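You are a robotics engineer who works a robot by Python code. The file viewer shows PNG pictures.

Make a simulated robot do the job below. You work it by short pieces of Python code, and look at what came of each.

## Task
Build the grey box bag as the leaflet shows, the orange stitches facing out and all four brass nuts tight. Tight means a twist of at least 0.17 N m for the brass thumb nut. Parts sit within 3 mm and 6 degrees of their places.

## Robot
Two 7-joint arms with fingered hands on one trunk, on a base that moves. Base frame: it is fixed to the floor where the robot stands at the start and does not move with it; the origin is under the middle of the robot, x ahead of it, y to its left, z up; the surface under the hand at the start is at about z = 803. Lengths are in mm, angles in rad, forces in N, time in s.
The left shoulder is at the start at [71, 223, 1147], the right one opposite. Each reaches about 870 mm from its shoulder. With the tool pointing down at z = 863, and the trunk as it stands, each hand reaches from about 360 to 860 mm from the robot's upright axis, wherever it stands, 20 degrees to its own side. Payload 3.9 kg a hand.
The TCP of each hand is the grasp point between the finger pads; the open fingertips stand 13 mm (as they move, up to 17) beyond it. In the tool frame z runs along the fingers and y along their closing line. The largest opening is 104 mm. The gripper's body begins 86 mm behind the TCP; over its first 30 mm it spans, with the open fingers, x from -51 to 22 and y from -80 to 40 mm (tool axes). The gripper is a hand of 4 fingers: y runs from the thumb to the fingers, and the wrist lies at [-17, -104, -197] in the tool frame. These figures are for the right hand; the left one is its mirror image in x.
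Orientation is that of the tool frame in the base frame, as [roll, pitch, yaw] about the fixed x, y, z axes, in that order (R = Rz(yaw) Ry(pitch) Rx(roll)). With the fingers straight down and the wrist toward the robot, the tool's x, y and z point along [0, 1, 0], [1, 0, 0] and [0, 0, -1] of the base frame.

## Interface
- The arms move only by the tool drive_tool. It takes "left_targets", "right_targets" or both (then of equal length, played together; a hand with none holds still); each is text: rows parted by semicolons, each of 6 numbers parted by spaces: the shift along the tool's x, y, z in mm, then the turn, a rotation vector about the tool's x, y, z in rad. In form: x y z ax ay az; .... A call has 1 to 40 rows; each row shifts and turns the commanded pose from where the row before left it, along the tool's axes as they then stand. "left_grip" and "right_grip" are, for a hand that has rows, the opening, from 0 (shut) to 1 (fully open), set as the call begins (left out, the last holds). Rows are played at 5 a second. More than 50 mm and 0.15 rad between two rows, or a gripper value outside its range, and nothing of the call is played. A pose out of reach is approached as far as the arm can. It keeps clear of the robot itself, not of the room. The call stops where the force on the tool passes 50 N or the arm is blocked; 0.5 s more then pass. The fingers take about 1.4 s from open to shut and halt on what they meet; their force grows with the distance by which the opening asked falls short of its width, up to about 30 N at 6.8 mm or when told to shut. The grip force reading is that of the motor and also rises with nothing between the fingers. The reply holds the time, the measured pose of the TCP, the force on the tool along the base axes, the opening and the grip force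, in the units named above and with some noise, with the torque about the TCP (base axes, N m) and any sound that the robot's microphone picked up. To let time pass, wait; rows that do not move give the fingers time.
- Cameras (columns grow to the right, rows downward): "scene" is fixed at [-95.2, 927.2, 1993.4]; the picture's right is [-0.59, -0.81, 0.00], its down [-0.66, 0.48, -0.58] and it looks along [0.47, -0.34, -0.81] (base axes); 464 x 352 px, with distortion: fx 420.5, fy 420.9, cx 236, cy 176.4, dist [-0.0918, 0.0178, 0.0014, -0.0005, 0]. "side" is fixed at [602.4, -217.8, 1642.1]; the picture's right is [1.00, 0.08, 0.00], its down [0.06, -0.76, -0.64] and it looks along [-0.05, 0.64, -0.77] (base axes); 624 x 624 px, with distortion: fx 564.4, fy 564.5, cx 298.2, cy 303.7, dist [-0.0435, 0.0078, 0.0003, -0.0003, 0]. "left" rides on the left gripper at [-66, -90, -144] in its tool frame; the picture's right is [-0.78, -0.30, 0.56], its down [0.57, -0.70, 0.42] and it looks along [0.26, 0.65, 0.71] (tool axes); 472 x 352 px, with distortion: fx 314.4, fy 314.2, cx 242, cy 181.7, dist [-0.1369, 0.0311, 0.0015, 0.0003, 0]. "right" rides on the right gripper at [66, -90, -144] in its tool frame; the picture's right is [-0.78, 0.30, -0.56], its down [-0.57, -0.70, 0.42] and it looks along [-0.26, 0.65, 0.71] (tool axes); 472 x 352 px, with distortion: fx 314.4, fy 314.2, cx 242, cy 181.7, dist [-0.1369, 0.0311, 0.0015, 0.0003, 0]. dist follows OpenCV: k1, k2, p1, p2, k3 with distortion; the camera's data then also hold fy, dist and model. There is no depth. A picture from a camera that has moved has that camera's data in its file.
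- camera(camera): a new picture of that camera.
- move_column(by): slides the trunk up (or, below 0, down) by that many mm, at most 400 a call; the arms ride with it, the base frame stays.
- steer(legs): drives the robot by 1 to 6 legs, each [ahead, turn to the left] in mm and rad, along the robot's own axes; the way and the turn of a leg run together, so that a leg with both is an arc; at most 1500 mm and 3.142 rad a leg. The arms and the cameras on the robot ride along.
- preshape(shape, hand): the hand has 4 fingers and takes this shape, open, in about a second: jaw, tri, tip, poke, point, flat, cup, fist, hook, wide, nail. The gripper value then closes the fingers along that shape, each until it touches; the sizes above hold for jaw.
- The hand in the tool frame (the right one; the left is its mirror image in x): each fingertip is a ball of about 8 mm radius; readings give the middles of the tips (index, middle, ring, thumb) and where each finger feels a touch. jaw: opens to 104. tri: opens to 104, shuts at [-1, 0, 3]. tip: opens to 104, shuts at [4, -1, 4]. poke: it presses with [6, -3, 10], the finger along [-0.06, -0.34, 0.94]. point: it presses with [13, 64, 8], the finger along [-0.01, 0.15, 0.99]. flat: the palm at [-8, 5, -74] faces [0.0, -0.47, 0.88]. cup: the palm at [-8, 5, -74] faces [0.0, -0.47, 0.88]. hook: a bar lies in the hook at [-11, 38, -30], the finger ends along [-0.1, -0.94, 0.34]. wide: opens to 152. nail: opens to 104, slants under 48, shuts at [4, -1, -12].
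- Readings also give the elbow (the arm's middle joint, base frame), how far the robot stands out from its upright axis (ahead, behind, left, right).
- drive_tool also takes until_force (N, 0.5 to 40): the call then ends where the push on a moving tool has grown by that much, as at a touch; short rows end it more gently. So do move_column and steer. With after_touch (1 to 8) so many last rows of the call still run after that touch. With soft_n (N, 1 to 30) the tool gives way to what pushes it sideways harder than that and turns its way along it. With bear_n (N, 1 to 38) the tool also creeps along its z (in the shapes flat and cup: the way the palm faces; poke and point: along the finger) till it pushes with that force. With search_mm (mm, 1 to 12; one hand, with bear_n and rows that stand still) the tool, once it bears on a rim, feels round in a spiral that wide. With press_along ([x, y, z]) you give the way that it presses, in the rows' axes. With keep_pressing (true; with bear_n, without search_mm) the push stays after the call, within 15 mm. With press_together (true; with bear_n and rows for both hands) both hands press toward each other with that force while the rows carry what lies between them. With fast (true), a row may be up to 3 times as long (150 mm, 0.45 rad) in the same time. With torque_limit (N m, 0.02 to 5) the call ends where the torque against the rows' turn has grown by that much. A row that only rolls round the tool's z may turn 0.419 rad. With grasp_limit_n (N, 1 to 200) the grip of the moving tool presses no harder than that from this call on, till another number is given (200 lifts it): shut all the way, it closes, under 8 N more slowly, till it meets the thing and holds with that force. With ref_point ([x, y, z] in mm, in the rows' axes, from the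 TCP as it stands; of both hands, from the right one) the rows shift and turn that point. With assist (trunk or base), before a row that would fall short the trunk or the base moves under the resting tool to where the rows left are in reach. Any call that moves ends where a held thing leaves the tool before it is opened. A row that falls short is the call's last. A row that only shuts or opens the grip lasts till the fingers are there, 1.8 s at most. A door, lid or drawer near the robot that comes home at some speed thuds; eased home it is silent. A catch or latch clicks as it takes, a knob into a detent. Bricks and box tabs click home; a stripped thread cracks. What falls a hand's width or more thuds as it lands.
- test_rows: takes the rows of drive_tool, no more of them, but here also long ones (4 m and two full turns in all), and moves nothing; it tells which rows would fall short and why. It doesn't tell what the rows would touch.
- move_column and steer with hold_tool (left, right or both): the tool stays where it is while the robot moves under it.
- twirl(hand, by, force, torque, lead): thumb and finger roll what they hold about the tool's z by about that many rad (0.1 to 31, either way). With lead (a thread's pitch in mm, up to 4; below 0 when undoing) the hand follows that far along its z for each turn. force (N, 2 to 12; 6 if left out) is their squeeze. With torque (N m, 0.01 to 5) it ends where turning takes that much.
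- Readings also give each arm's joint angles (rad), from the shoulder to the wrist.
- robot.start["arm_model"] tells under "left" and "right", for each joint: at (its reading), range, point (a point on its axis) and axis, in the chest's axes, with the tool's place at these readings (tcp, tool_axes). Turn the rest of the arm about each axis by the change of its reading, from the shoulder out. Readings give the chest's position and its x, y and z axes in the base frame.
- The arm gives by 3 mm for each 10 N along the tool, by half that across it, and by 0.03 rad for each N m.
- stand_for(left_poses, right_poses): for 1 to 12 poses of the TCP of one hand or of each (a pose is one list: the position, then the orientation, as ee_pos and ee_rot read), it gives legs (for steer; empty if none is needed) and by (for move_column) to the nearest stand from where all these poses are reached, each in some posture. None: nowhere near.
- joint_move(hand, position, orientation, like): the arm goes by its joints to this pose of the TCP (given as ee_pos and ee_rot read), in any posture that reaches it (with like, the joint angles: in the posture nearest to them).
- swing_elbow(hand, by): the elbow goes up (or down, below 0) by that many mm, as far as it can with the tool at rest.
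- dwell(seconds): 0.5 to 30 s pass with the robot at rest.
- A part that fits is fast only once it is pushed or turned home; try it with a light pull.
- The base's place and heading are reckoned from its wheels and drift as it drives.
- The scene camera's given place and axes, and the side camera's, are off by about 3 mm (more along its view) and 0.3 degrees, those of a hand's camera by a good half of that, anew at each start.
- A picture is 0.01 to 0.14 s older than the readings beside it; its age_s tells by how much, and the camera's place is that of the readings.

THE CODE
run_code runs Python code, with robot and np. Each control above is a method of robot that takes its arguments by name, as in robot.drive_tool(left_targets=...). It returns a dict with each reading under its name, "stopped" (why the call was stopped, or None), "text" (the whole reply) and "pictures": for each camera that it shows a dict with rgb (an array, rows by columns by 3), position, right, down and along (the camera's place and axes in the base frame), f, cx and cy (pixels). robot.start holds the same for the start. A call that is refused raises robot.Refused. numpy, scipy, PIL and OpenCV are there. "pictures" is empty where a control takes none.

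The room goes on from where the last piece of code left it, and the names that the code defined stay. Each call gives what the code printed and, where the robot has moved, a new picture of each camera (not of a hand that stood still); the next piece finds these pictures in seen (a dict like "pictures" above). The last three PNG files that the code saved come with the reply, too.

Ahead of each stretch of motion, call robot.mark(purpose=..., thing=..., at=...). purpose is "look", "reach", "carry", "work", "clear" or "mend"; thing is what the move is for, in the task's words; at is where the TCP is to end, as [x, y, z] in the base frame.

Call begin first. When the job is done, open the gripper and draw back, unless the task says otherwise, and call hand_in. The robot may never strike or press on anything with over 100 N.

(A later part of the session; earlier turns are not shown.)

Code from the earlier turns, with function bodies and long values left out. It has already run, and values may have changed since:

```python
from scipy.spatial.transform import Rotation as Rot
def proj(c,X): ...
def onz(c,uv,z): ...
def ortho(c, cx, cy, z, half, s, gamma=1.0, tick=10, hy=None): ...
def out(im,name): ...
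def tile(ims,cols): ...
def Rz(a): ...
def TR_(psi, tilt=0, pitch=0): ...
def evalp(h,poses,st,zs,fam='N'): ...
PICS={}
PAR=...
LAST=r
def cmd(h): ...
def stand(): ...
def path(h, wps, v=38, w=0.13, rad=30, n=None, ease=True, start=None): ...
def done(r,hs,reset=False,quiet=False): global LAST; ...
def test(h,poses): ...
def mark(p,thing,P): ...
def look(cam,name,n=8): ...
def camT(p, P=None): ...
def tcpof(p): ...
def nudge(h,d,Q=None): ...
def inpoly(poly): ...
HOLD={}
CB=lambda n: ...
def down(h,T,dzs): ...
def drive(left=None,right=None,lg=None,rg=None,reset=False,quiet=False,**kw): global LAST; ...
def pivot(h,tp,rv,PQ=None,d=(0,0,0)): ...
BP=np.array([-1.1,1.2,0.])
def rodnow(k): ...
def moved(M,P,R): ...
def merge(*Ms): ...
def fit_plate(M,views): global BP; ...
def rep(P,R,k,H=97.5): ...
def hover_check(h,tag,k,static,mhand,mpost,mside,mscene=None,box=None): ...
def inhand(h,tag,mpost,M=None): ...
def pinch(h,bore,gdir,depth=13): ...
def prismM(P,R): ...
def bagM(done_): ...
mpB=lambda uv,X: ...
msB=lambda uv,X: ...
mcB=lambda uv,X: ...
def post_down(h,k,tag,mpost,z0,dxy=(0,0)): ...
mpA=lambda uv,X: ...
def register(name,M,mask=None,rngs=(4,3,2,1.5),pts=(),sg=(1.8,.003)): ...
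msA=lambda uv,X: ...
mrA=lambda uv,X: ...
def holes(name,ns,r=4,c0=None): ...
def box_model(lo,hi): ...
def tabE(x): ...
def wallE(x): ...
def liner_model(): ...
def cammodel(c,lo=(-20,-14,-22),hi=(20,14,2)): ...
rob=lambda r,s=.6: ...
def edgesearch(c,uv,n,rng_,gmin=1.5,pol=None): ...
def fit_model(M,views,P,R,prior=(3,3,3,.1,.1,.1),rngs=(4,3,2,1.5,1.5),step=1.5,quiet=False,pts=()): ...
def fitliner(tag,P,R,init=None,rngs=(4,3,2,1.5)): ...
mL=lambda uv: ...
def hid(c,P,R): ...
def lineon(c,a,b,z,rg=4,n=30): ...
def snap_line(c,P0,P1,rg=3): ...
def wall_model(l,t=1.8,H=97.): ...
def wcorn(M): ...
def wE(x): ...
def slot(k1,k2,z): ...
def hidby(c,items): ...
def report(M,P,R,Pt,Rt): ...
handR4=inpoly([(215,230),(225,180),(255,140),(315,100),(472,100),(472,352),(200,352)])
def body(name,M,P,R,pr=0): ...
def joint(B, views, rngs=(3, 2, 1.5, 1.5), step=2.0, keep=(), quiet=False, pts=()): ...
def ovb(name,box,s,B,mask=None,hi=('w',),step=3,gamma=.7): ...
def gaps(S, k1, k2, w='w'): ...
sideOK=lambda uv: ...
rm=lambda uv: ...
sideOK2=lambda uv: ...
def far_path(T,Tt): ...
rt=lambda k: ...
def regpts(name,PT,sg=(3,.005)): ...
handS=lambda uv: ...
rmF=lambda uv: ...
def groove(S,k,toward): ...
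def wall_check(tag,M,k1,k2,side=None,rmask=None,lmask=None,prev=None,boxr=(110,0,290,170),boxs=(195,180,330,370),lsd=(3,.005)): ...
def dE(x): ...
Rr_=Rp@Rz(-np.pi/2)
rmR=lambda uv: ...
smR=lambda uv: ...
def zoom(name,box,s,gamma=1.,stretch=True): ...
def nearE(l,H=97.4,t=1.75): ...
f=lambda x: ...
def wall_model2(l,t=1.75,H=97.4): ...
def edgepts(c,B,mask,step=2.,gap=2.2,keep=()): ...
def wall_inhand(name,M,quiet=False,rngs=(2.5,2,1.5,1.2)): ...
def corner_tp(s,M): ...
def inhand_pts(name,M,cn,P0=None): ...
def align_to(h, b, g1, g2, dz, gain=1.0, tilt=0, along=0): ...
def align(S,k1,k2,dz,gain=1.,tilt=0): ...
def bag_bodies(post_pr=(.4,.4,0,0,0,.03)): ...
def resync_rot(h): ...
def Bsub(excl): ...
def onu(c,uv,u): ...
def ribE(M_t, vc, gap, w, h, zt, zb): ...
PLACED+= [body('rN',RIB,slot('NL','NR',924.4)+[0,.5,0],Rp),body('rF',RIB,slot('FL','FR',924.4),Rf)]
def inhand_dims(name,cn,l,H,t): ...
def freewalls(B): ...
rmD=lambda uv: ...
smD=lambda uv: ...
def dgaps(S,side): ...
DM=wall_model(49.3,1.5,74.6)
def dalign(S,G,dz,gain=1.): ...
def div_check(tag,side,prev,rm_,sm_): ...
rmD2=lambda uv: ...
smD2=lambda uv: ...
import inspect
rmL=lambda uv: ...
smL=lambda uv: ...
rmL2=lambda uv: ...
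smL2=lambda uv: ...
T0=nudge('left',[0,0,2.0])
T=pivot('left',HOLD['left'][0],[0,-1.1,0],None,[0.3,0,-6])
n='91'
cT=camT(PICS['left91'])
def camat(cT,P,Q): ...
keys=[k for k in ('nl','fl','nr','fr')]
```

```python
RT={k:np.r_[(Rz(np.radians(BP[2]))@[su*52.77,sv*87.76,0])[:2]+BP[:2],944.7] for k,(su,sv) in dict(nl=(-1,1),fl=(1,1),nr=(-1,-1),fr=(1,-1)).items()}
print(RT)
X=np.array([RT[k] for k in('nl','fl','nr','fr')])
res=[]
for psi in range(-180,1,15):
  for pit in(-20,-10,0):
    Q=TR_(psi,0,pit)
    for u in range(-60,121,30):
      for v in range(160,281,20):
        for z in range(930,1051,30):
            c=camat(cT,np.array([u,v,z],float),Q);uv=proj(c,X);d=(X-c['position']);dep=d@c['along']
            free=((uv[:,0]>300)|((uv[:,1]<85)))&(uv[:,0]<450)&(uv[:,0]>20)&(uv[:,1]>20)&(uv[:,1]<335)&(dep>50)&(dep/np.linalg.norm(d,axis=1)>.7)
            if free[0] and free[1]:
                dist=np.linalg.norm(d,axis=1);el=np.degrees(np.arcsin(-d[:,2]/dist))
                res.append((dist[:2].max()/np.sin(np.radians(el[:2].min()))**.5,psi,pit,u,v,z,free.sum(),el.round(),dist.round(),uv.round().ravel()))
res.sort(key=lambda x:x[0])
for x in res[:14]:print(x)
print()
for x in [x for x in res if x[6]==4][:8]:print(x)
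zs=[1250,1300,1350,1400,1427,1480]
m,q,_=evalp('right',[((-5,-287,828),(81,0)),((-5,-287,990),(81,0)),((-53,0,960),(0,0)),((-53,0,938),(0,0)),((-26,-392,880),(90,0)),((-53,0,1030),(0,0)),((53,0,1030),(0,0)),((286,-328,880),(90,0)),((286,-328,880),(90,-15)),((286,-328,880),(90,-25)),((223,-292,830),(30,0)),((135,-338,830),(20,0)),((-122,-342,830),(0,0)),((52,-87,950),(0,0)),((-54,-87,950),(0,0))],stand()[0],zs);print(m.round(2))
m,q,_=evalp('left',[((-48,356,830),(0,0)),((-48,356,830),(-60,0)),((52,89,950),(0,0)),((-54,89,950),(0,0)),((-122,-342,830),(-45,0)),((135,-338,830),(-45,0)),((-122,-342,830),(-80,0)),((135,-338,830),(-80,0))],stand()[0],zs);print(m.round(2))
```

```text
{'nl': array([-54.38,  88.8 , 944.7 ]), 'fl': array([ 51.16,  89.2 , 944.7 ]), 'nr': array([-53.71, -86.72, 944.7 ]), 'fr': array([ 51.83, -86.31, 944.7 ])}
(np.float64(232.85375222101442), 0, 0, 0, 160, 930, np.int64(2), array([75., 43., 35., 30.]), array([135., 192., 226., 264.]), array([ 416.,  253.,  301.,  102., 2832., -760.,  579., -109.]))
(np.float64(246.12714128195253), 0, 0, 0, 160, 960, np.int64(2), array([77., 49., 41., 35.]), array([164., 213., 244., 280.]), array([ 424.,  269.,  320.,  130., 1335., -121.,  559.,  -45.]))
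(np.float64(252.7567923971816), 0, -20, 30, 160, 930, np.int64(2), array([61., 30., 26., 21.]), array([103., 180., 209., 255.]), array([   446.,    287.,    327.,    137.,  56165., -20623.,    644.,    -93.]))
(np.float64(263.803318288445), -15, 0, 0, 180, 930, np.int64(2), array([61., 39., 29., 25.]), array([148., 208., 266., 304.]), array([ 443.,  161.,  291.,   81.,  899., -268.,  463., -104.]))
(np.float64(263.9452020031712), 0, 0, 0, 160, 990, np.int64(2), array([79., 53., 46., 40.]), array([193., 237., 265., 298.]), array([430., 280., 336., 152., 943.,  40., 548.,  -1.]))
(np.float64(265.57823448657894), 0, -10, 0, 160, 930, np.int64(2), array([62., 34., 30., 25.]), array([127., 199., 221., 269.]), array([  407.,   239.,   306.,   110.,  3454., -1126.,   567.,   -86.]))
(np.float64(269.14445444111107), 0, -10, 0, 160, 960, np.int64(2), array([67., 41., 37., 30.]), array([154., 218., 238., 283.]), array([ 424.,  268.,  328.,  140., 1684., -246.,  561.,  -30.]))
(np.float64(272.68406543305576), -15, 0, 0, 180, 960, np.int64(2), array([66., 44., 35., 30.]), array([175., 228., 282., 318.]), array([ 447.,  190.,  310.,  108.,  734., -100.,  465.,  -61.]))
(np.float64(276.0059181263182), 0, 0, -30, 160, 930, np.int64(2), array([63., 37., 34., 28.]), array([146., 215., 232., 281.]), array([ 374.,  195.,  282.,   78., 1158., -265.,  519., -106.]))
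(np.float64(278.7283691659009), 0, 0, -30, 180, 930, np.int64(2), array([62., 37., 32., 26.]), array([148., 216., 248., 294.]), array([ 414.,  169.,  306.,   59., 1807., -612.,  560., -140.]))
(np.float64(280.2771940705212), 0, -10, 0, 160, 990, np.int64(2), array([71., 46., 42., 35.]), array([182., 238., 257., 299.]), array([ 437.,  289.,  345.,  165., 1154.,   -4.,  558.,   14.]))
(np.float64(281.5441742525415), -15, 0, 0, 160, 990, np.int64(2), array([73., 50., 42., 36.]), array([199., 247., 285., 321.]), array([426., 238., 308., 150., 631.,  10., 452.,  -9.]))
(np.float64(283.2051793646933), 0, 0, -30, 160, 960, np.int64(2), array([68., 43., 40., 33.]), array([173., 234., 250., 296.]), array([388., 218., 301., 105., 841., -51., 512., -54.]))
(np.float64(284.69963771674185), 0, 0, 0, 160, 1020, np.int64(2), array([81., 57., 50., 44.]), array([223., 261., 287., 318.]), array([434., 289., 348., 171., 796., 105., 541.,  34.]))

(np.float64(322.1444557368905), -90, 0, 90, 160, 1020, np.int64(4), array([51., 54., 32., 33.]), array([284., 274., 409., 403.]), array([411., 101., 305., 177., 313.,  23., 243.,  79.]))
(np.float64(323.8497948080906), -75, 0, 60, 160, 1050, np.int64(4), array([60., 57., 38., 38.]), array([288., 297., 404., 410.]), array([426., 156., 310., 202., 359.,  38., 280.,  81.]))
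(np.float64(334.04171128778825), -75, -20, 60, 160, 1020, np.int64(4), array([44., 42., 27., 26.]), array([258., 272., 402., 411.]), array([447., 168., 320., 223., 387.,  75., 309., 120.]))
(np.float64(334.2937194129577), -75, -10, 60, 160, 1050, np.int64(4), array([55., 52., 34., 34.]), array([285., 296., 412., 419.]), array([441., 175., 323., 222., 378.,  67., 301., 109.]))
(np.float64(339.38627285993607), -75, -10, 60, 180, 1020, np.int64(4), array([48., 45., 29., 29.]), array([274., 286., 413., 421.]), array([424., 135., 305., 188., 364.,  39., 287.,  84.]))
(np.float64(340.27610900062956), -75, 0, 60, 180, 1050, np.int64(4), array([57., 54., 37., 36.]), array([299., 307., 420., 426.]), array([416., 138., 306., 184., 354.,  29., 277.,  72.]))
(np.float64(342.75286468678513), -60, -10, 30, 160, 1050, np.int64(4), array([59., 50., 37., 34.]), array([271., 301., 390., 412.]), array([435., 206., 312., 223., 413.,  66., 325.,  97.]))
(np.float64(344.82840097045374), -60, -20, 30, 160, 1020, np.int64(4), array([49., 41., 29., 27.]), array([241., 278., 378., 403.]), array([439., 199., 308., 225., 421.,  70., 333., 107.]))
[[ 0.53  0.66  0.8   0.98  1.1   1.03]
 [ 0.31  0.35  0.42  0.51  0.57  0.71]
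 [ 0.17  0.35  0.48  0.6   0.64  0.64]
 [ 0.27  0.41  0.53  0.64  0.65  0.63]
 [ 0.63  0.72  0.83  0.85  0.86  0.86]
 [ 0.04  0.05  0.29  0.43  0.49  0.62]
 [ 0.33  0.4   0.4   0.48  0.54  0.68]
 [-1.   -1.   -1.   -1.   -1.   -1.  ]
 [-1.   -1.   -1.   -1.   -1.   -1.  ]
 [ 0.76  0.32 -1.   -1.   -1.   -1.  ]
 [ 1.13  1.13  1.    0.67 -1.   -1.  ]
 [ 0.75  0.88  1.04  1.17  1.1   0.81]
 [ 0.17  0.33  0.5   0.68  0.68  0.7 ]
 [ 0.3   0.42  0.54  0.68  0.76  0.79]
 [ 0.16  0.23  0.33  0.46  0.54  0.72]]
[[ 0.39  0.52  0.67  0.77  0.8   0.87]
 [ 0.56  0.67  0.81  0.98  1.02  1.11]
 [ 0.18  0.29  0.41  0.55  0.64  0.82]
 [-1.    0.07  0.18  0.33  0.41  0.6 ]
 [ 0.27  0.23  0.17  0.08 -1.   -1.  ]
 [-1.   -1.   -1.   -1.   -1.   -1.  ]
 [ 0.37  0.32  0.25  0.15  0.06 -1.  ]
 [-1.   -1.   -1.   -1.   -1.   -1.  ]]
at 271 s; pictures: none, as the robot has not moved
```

```python
P0,Q0=cmd('left')
Pp=np.array([70,170,1035.]);Qp=TR_(-80,0,0)
mark('clear','second divider',Pp)
r=drive(left=[(P0+[0,0,0.3],Q0)],lg=0.22)
ps=path('left',[(P0+[0,0,92],Q0),(Pp,Qp)],v=38,rad=[22,0]);print([np.round(p) for p,q in ps])
r=drive(left=ps)
for cam in('left','side','right'):look(cam,cam+'92',8)
n='92';out(tile([zoom('left'+n,(200,0,472,260),3,.6),zoom('side'+n,(195,230,300,370),5.5,.5)],2),'a.png');out(zoom('right'+n,(110,0,290,170),5,.6),'b.png')
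```

```text
L t 272.4 P [ -0.3  27.5 895.9] ang [-92.71  -7.35  -3.61] dP [-2.5 -0.5 -0.4] dR [-0.21  0.06 -0.03] F [-0.2  0.5  0. ] M [-0.   -0.01  0.  ] w 22.7 g 0.1 
   q [0.572, 0.745, -1.119, 1.566, 1.602, -0.85, -1.028] elb [-187.  344. 1250.] tips [[-8.3, 18.5, 3.8], [11.2, 19.6, 3.8], [29.8, -6.7, -54.4], [0.1, -19.7, 2.8]]
   >> left joints allow a turn about the tool's z of: [2.618, -2.793]
[array([  2.,  28., 910.]), array([  2.,  28., 938.]), array([  3.,  29., 974.]), array([ 12.,  48., 995.]), array([  27.,   79., 1005.]), array([  42.,  111., 1015.]), array([  56.,  140., 1025.]), array([  65.,  160., 1032.]), array([  70.,  170., 1035.])]
L t 274.5 P [  72.4  171.6 1033.6] ang [-79.88   0.06  -0.32] dP [ 2.4  1.6 -1.4] dR [-0.31 -0.11  0.12] F [-0.2 -0.  -0.2] M [-0.01 -0.03 -0.02] w 22.8 g 0.1 
   q [0.553, 1.21, -0.874, 1.85, 1.723, -0.873, -0.904] elb [-226.  431. 1345.] tips [[-8.3, 18.5, 3.8], [11.2, 19.6, 3.8], [29.2, -7.2, -53.3], [0.1, -19.7, 2.8]]
   >> left joints allow a turn about the tool's z of: [2.618, -2.618]
at 275 s; pictures: scene, left, side, a.png, b.png
```

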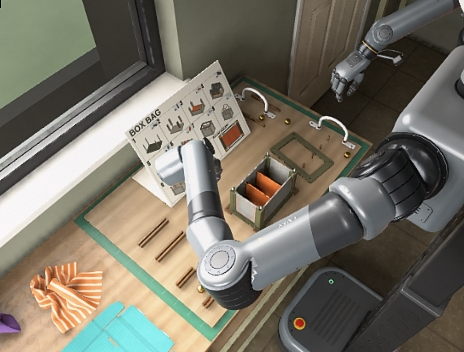

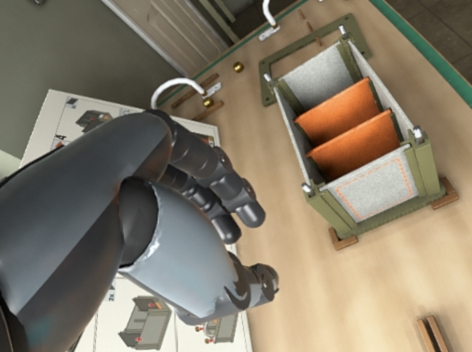

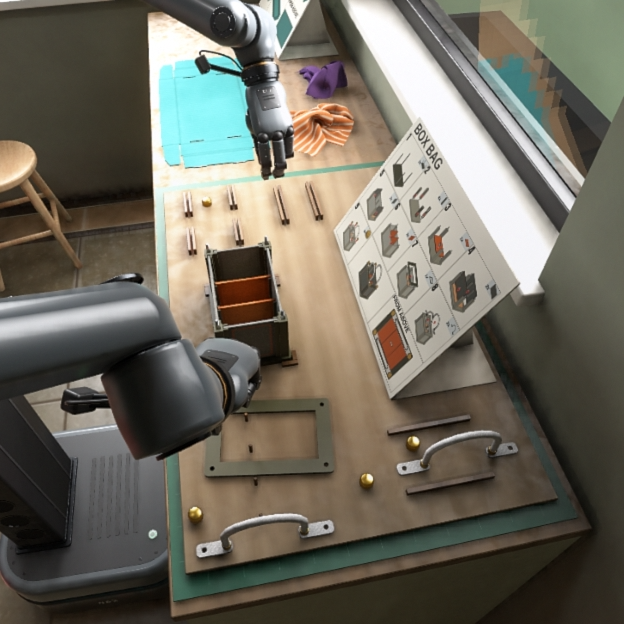

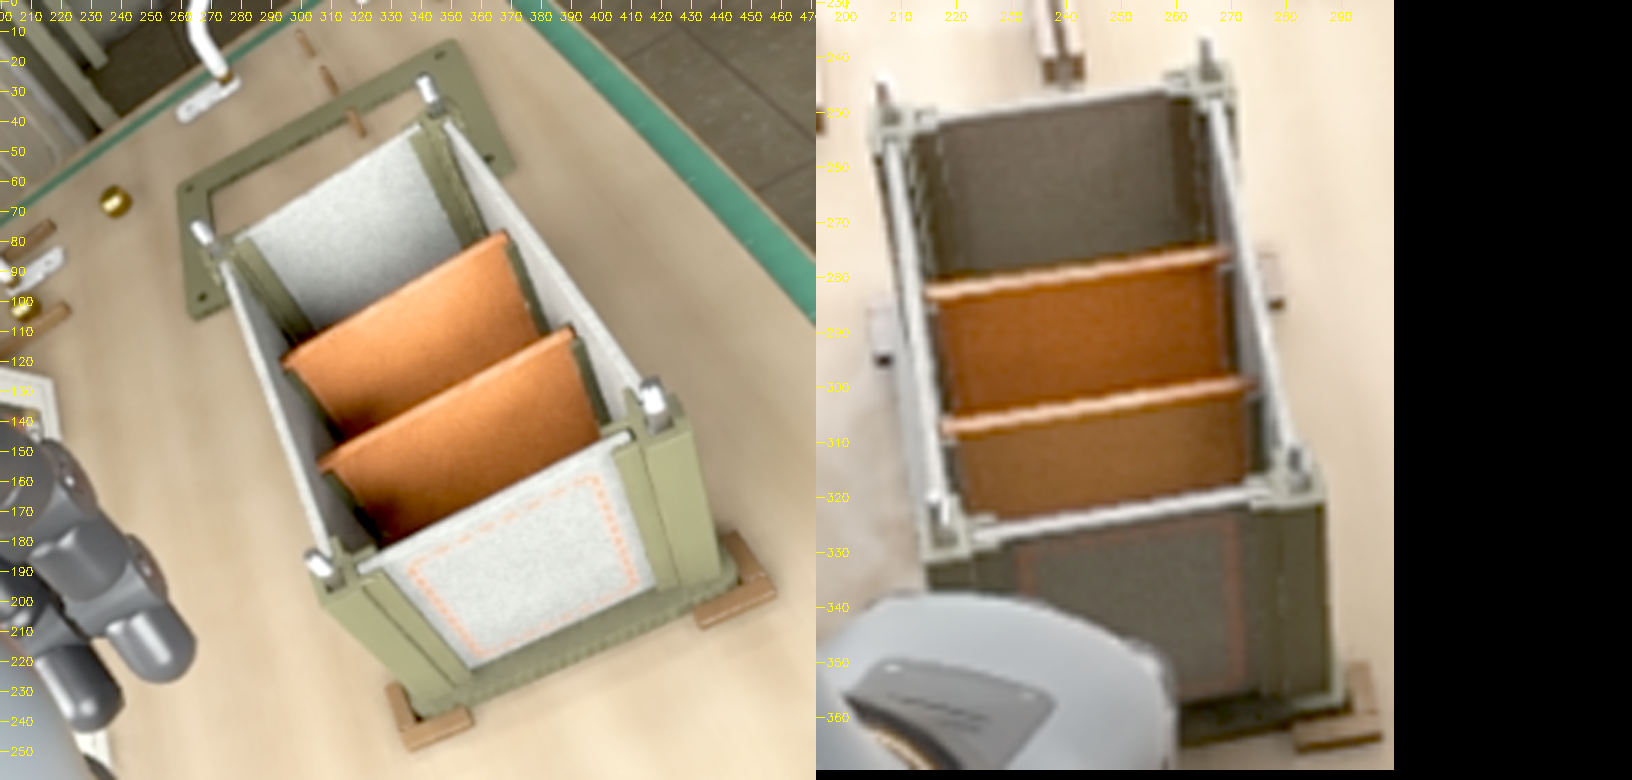

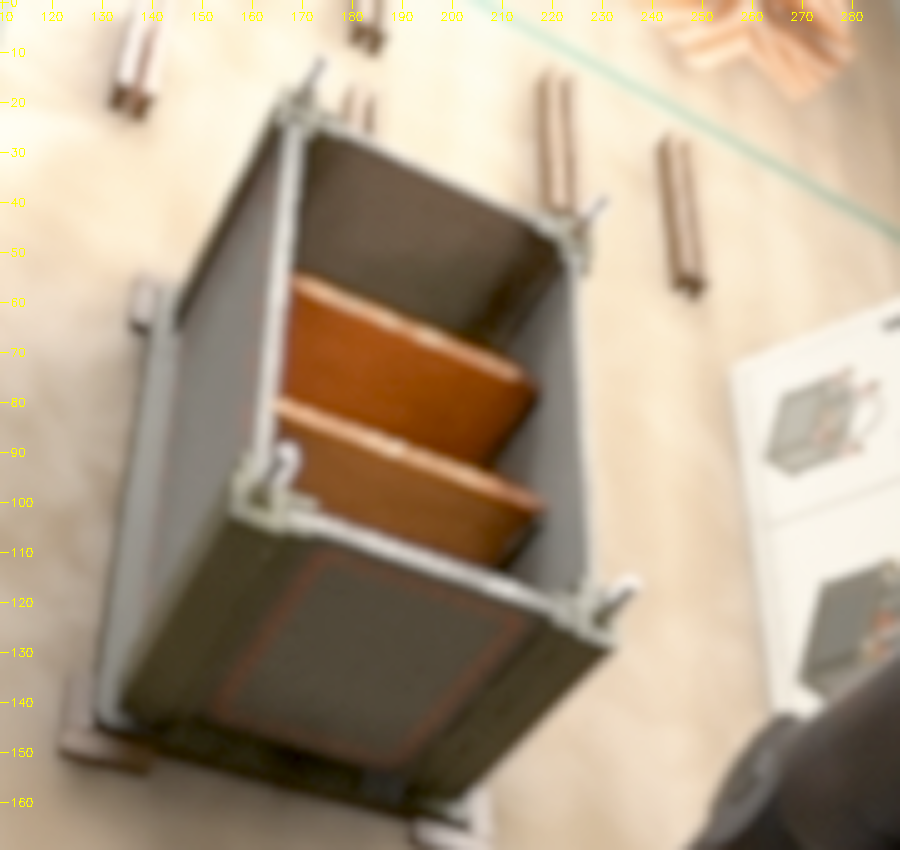

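```python
PLACED.append(body('dL',DM,np.array([-1.3,29.8,905.8]),Rr_,(0,0,0,0,0,0)))
print([k for k in PICS if k.startswith('right')])
out(zoom('side92',(185,385,345,490),9,.7),'a.png')
```

```text
['right0', 'right2', 'right3', 'right4', 'right5', 'right6', 'right7', 'right8', 'right9', 'right10', 'right11', 'right12', 'right13', 'right14', 'right15', 'right16', 'right17', 'right18', 'right19', 'right20', 'right21', 'right22', 'right23', 'right24', 'right25', 'right26', 'right29', 'right30', 'right32', 'right33', 'right34', 'right36', 'right37', 'right39', 'right40', 'right41', 'right42', 'right46', 'right50', 'right51', 'right52', 'right53', 'right54', 'right55', 'right56', 'right57', 'right58', 'right61', 'right62', 'right63', 'right64', 'right65', 'right66', 'right67', 'right68', 'right69', 'right70', 'right71', 'right72', 'right73', 'right74', 'right75', 'right76', 'right77', 'right78', 'right79', 'right80', 'right81', 'right82', 'right84', 'right85', 'right86', 'right87', 'right88', 'right89', 'right90', 'right91', 'right92']
at 275 s; pictures: a.png
```

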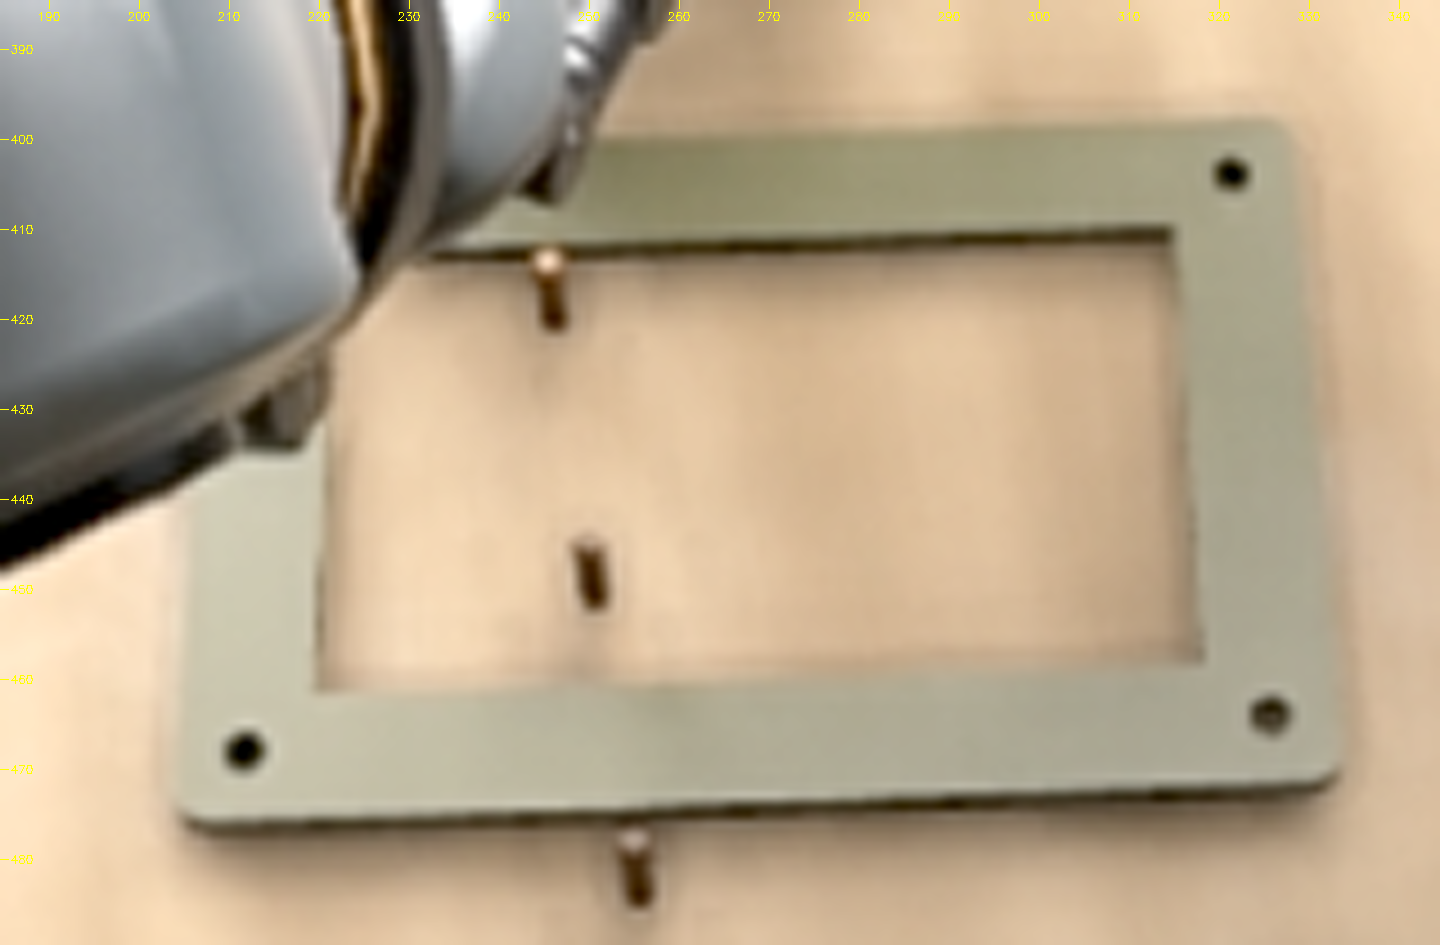

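```python
for cam in('left','right'):PAR['n:'+cam+'92']=PAR['n:'+cam+'86'].copy()
regpts('left92',[(RT['nl'],(416.5,128.5)),(RT['fl'],(303.5,185.5)),(RT['nr'],(340.7,26.5)),(RT['fr'],(266,75.5))])
S=joint(bag_bodies(),[('left92',lambda uv:uv[:,0]>280-np.maximum(0,120-uv[:,1]),1,(3,.005)),('right92',lambda uv:~handR4(uv),.8,(2,.005))],keep=())
a=ortho(CB('side92'),0,-240,819.5,125,4,.8,20,100);b=ortho(CB('left92'),0,-240,819.5,125,4,.8,20,100)
out(tile([a,b],2),'a.png');out(ovb('left92',(240,0,472,260),5,S),'b.png')
for uvS,uvL in(((246.2,420.3),(320,43.5)),((250.7,451.3),(310.5,29.5)),((255.3,484.3),(303,17))):print(onz(CB('side92'),np.array(uvS),815.7),onz(CB('left92'),np.array(uvL),815.7))
```

```text
regpts [-2.5  -2.21  0.03 -0.26 -0.12  0.03] [-0.11  0.09  0.46 -0.06  0.1   0.28 -0.52 -0.44]
   FL [-0.3   0.2   0.    0.    0.    2.43]
   FR [-0.18 -0.1   0.    0.    0.    1.23]
   NL [ 0.79 -0.03  0.    0.    0.   -1.91]
   NR [ 0.12  0.    0.    0.    0.   -0.81]
   left92 [-2.25 -2.02 -2.24 -0.19 -0.    0.07] med 0.37 []
   right92 [-0.5   0.87  0.47  0.19  0.1  -0.18] med 0.53 []
[ -30.03 -199.32  815.7 ] [ -29.95 -256.45  815.7 ]
[ -30.15 -254.67  815.7 ] [ -29.01 -312.2   815.7 ]
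[ -30.58 -309.3   815.7 ] [ -29.86 -366.66  815.7 ]
at 275 s; pictures: a.png, b.png
```

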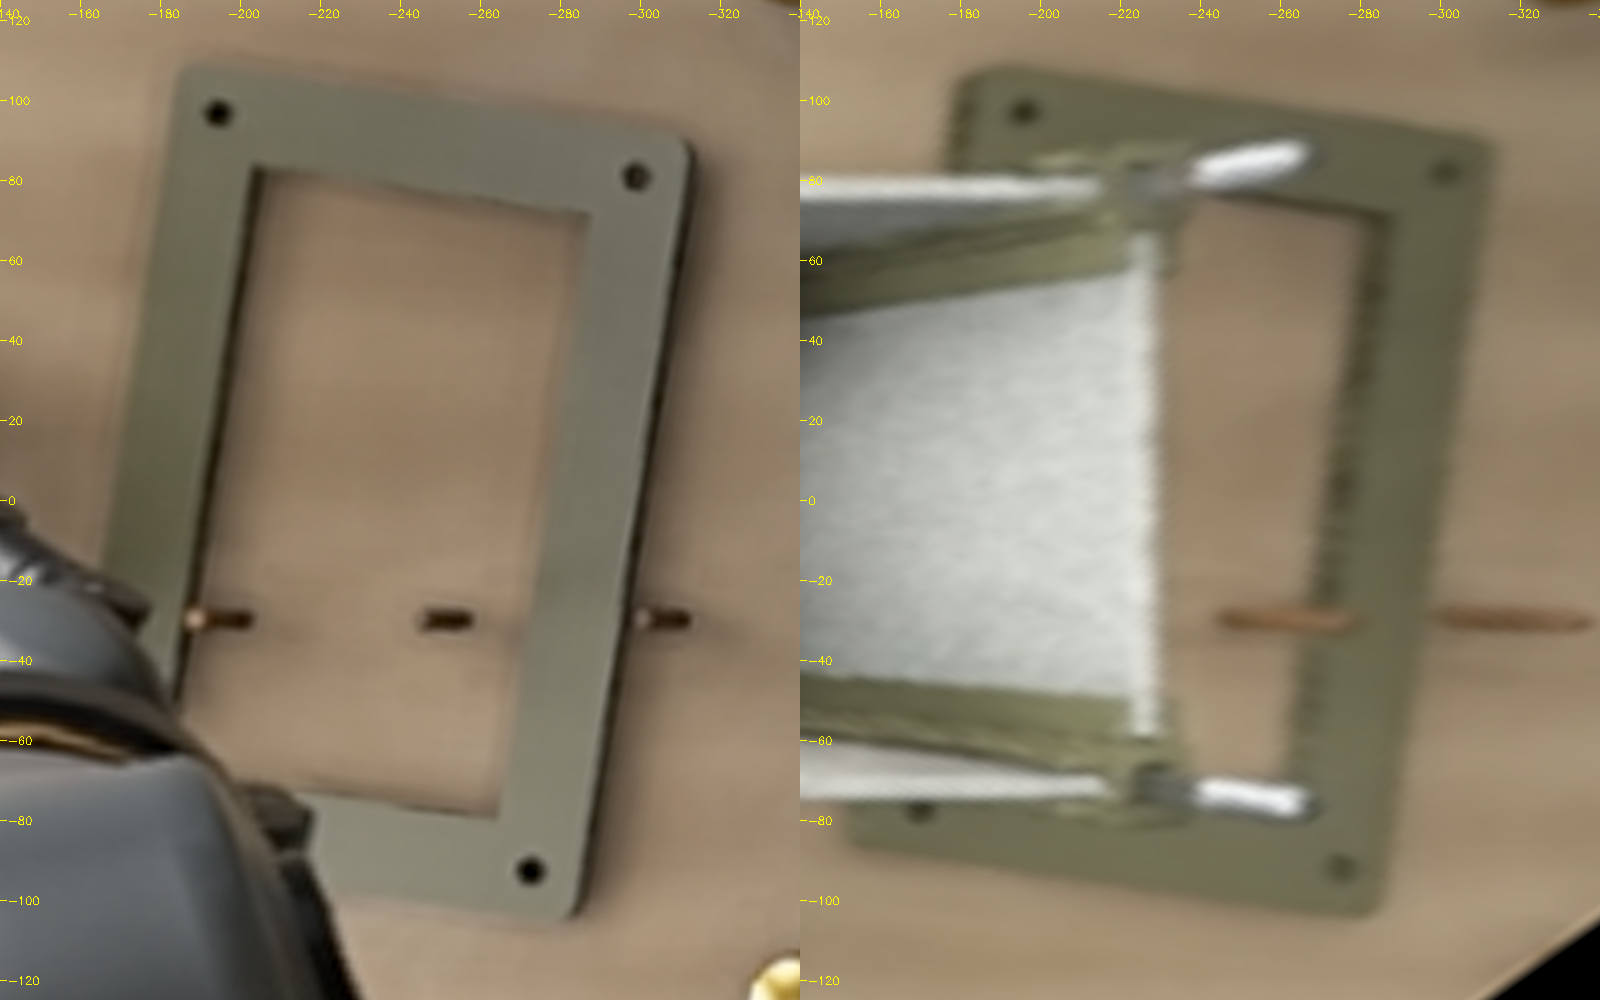

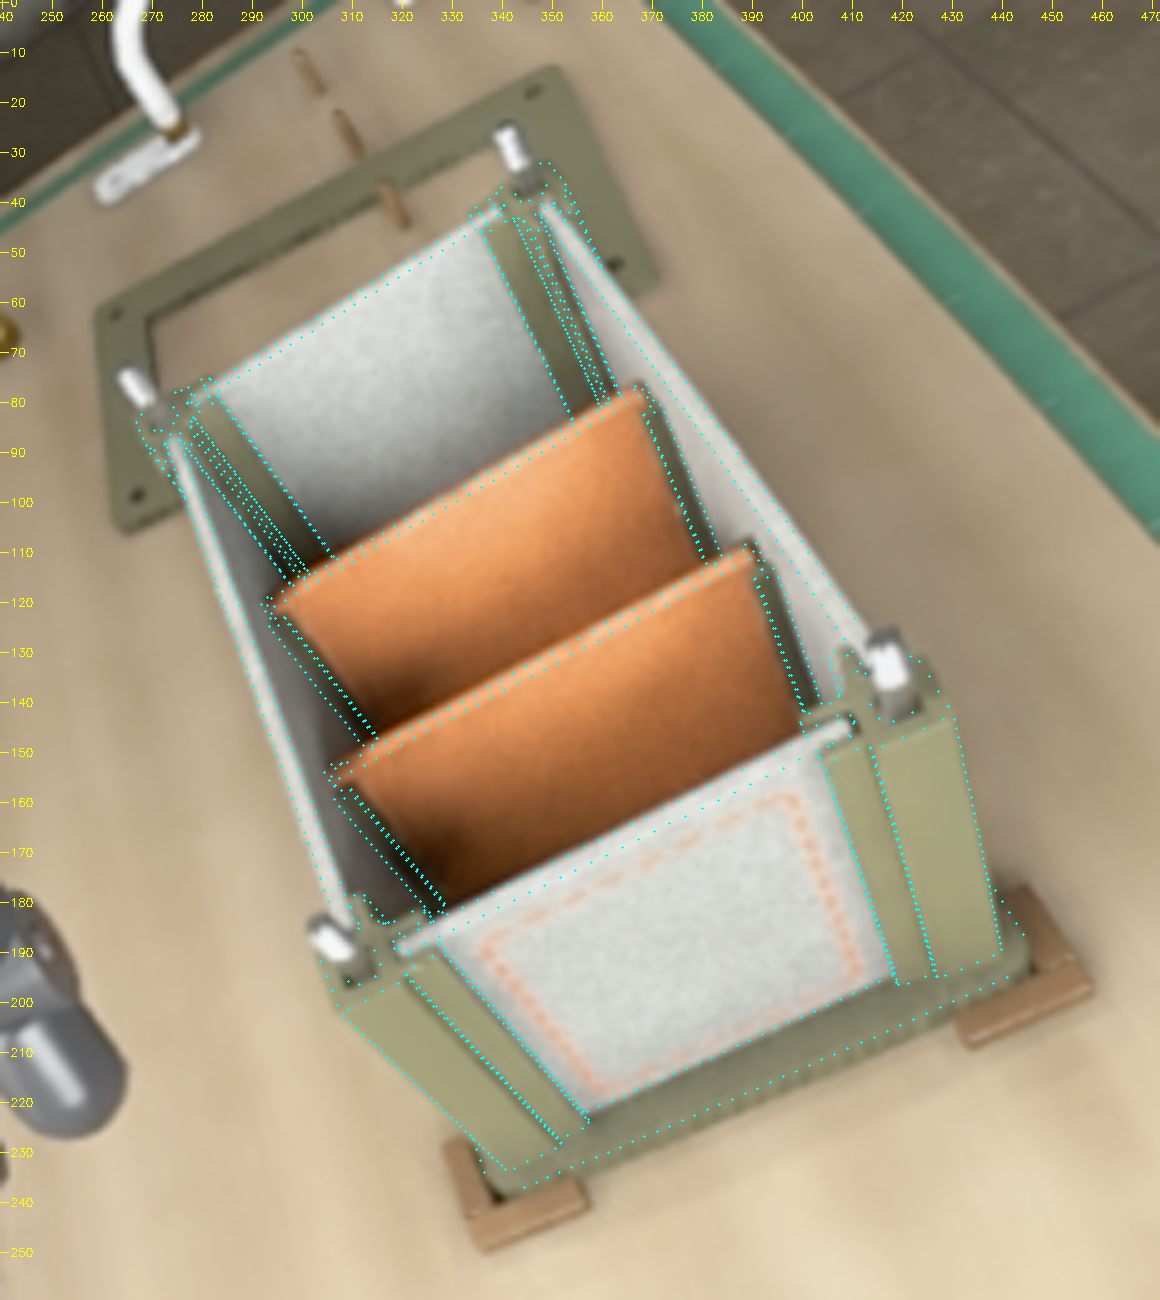

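```python
def ring_model(ho,hi_,t):
    a,b=ho;c,d=hi_
    Bx=np.array([((-a,-b,-t),(a,-d,0)),((-a,d,-t),(a,b,0)),((-a,-d,-t),(-c,d,0)),((c,-d,-t),(a,d,0))],float)
    E=[];r=6
    for z in(0,-t):
        for s in(-1,1):
            E+=[(np.array([-a+r,s*b,z],float),np.array([a-r,s*b,z],float)),(np.array([s*a,-b+r,z],float),np.array([s*a,b-r,z],float)),(np.array([-c,s*d,z],float),np.array([c,s*d,z],float)),(np.array([s*c,-d,z],float),np.array([s*c,d,z],float))]
    return dict(B=Bx,E=E)
RM=ring_model((99.6,64.6),(76.2,41.2),4)
HR=np.array([(87.76,-52.77,0),(87.76,52.77,0),(-87.76,-52.77,0),(-87.76,52.77,0)])
Prim=np.array([2.2,-234.3,819.6]);Rrim=Rz(np.radians(-8.6))
bar=Prim+Rrim@[2,-52.9,0];print(bar)
Qa=TR_(81.4-13);Pa=np.r_[bar[:2],872]-Qa@[4,-2,0]
mark('reach','rim frame',Pa-[0,0,58])
r=done(robot.preshape(shape='nail',hand='right'),['right'])
ps=path('right',[(Pa,Qa)]);test('right',ps)
r=drive(right=ps,rg=0.35)
for cam in('right','side','left'):look(cam,cam+'93',8)
out(zoom('right93',(0,0,472,352),3.5,.7),'a.png')
```

```text
[  -3.73 -286.9   819.6 ]
R t 275.4 P [ -54.4 -325.3 1082.6] ang [64.79 -0.11  0.03] dP [ 0.6  4.7 -0.4] dR [-0.08 -0.09 -0.21] F [-0.7  1.  -0.1] M [-0.01 -0.03  0.  ] w 92.0 g 0.1 
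   q [1.456, 1.843, -2.04, 2.321, 2.018, -0.405, -0.923] elb [-324. -538. 1515.] tips [[12.0, 55.2, 3.8], [-11.0, -2.5, -45.2], [-30.7, -6.9, -53.3], [0.1, -56.5, 0.5]]
every row is in reach
right fingertips at the last pose, as now bent (base frame): [[519.0, 203.0, 869.0], [535.0, 141.0, 917.0], [553.0, 135.0, 926.0], [518.0, 89.0, 870.0]]
R t 277.6 P [   0.7 -282.4  872.3] ang [68.28 -0.06 -0.26] dP [-0.   4.2  0.3] dR [ 0.22 -0.15 -0.12] F [0.7 0.1 0.5] M [ 0.06  0.03 -0.02] w 37.5 g 0.0 
   q [0.88, 1.126, -1.702, 1.63, 2.208, -0.25, -1.258] elb [-193. -488. 1360.] tips [[9.3, 24.5, -12.1], [-11.2, -4.6, -46.1], [-30.7, -6.9, -53.3], [1.8, -27.4, -12.7]]
   >> right joints allow a turn about the tool's z of: [0.873, -3.665]
at 278 s; pictures: scene, right, side, a.png
```

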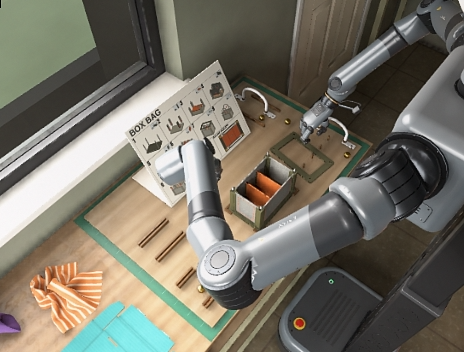

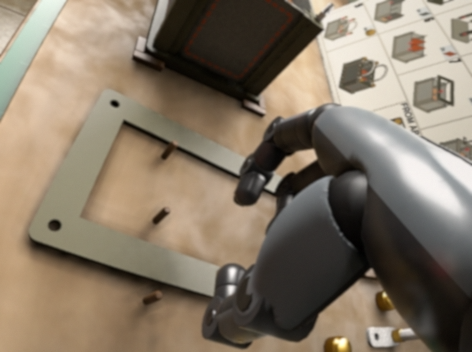

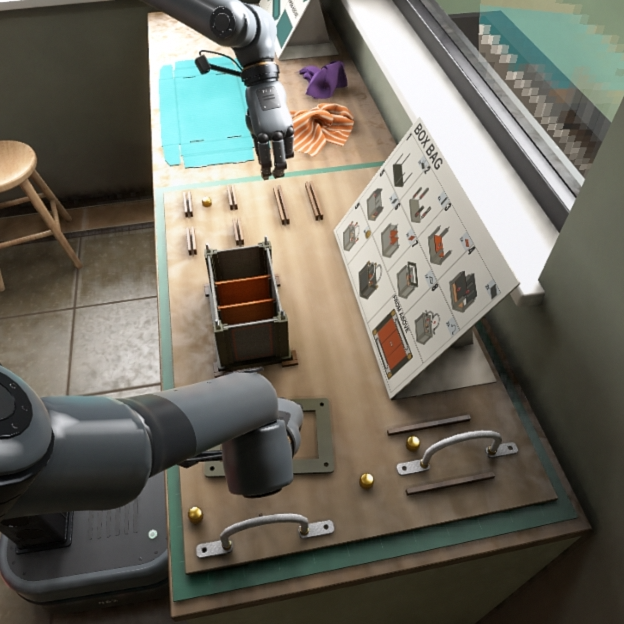

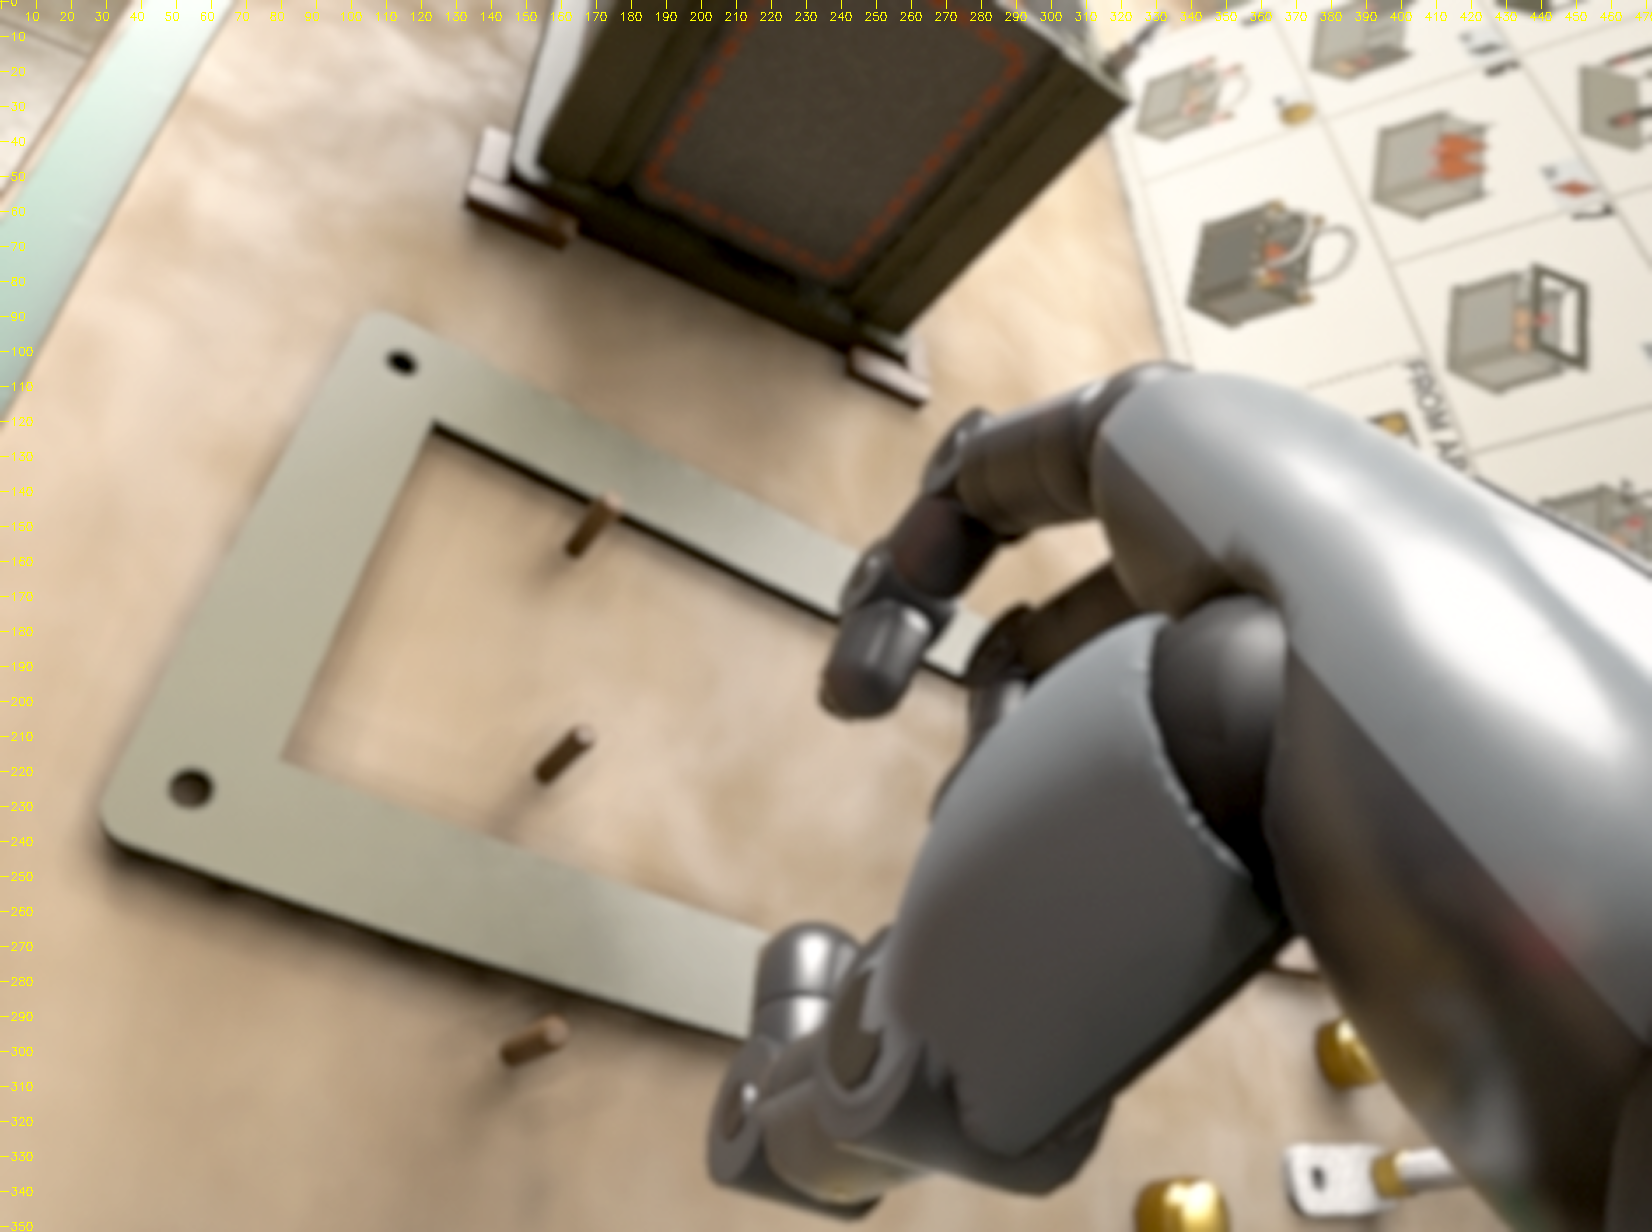

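```python
handN=inpoly([(232,205),(236,168),(262,125),(275,112),(325,98),(472,150),(472,352),(198,352),(198,310),(212,260),(255,255),(262,205)])
pegs=lambda uv:inpoly([(158,160),(172,136),(182,142),(168,164)])(uv)|inpoly([(138,300),(158,286),(166,294),(146,308)])(uv)
c=CB('right93')
def holec(name,uv,R=9):
    f=PICS[name]['rgbf'].astype(float).sum(2);x0,y0=int(round(uv[0])),int(round(uv[1]));w=f[y0-R:y0+R+1,x0-R:x0+R+1];bg=np.median(np.r_[w[0],w[-1],w[:,0],w[:,-1]]);m=np.clip((bg-w)/(.25*bg)-.3,0,1);yy,xx=np.mgrid[-R:R+1,-R:R+1]
    return np.array([x0+(m*xx).sum()/m.sum(),y0+(m*yy).sum()/m.sum()]),2*np.sqrt(m.sum()/np.pi)
h1,h2=holec('right93',(54,225)),holec('right93',(114,103),7);print(h1,h2)
P1,R1=fit_model(RM,[(c,lambda uv,X:~handN(uv)&~pegs(uv),False,1)],Prim+[0,3,0],Rrim,prior=(5,5,3,.004,.004,.03),rngs=(7,4,3,2,1.5),pts=[(c,HR[2],h1[0],4),(c,HR[3],h2[0],4)])
print(P1,np.degrees(Rot.from_matrix(R1).as_euler('xyz')),'tcp',tcpof(PICS['right93'])[0])
Pt,Qt=tcpof(PICS['right93']);tips=np.array(LAST['right_fingertips']);print('tips in frame',((Pt+tips@Qt.T)-P1)@R1)
im=ovb('right93',(10,70,300,320),5,[body('w',RM,P1,R1,(0,)*6)]);out(im,'a.png')
```

```text
(array([ 54.27, 224.82]), np.float64(13.661866368688225)) (array([114.48, 103.27]), np.float64(9.346908952833905))
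fit dx [ 1.07 -5.53 -0.96] drot [ 0.17 -0.18  0.04] med [0.25] sd [0.06 0.2  0.41 0.19 0.15 0.08]
[   3.27 -236.83  818.64] [ 0.2  -0.16 -8.56] tcp [   1.3  -284.39  870.88]
tips in frame [[  1.89 -21.18  64.54]
 [ 15.29 -54.25  98.45]
 [ 33.76 -60.98 105.57]
 [ -2.71 -73.42  65.08]]
at 278 s; pictures: a.png
```

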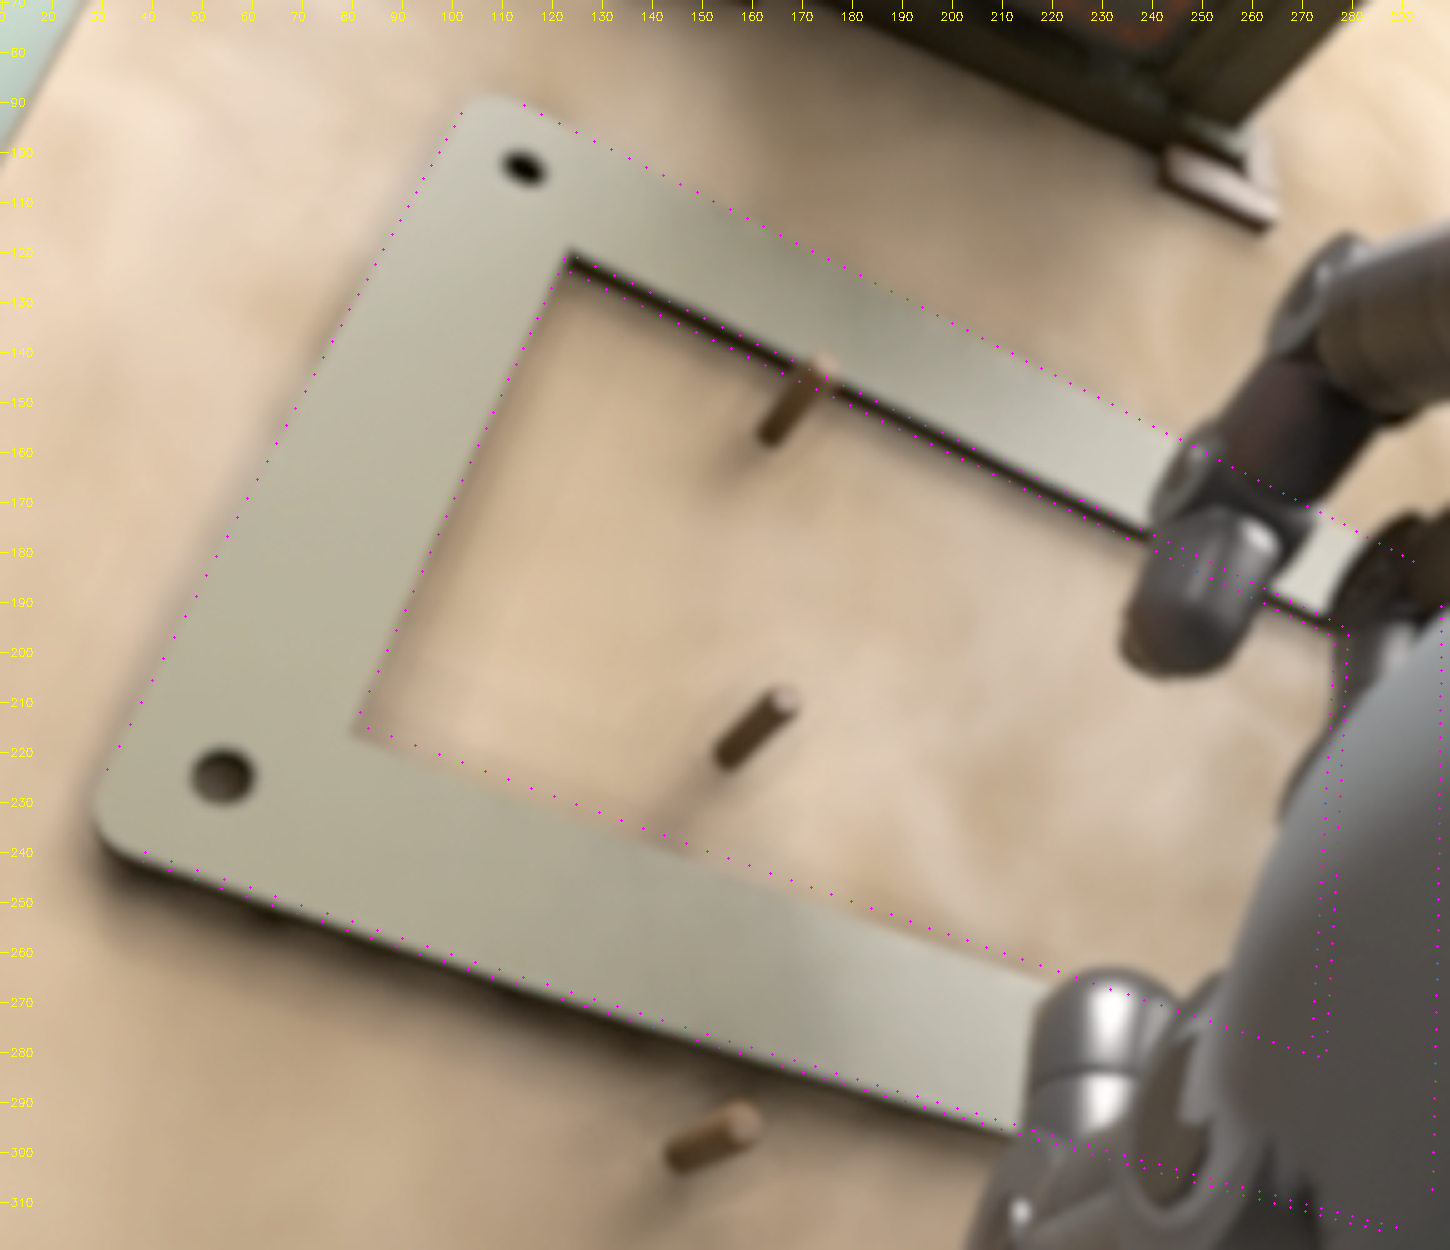

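```python
tpN=np.array([5.4,-1.5,-12.4])
T=pivot('right',tpN,[0,0,3.5],None,R1@[0.9,-5.6,0]+[0,0,-24])
T2=(T[0]+[0,0,-32],T[1])
ps=path('right',[T,T2],v=22,rad=8);print(len(ps))
r=drive(right=ps,until_force=3)
for cam in('right','side'):look(cam,cam+'94',8)
c=CB('right94')
P2,R2=fit_model(RM,[(c,lambda uv,X:~handN(uv),False,1)],P1,R1,prior=(5,5,3,.004,.004,.03),rngs=(7,4,3,2,1.5))
Pt,Qt=tcpof(PICS['right94']);tips=np.array(LAST['right_fingertips']);print('tips in frame',(((Pt+tips@Qt.T)-P2)@R2)[[0,3]])
out(ovb('right94',(0,0,330,352),4,[body('w',RM,P2,R2,(0,)*6)]),'a.png')
```

```text
5
R t 280.4 P [   1.4 -288.2  815.7] ang [71.67 -0.29 -0.03] dP [ 0.6  3.7 -0.3] dR [-0.06 -0.28 -0.23] F [-0.5  0.1 -0.2] M [ 0.01 -0.   -0.02] w 37.5 g 0.0 
   q [0.681, 0.965, -1.494, 1.363, 2.21, -0.391, -1.464] elb [-207. -467. 1298.] tips [[9.3, 24.5, -12.1], [-11.2, -4.6, -46.1], [-30.7, -6.9, -53.3], [1.8, -27.4, -12.7]]
   >> right joints allow a turn about the tool's z of: [0.873, -2.793]
fit dx [-0.96  1.32 -1.63] drot [ 0.26  0.   -0.1 ] med [0.19] sd [0.05 0.24 0.34 0.16 0.14 0.08]
tips in frame [[  1.91 -27.94   9.95]
 [  0.52 -80.35  10.97]]
at 280 s; pictures: scene, right, side, a.png
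```

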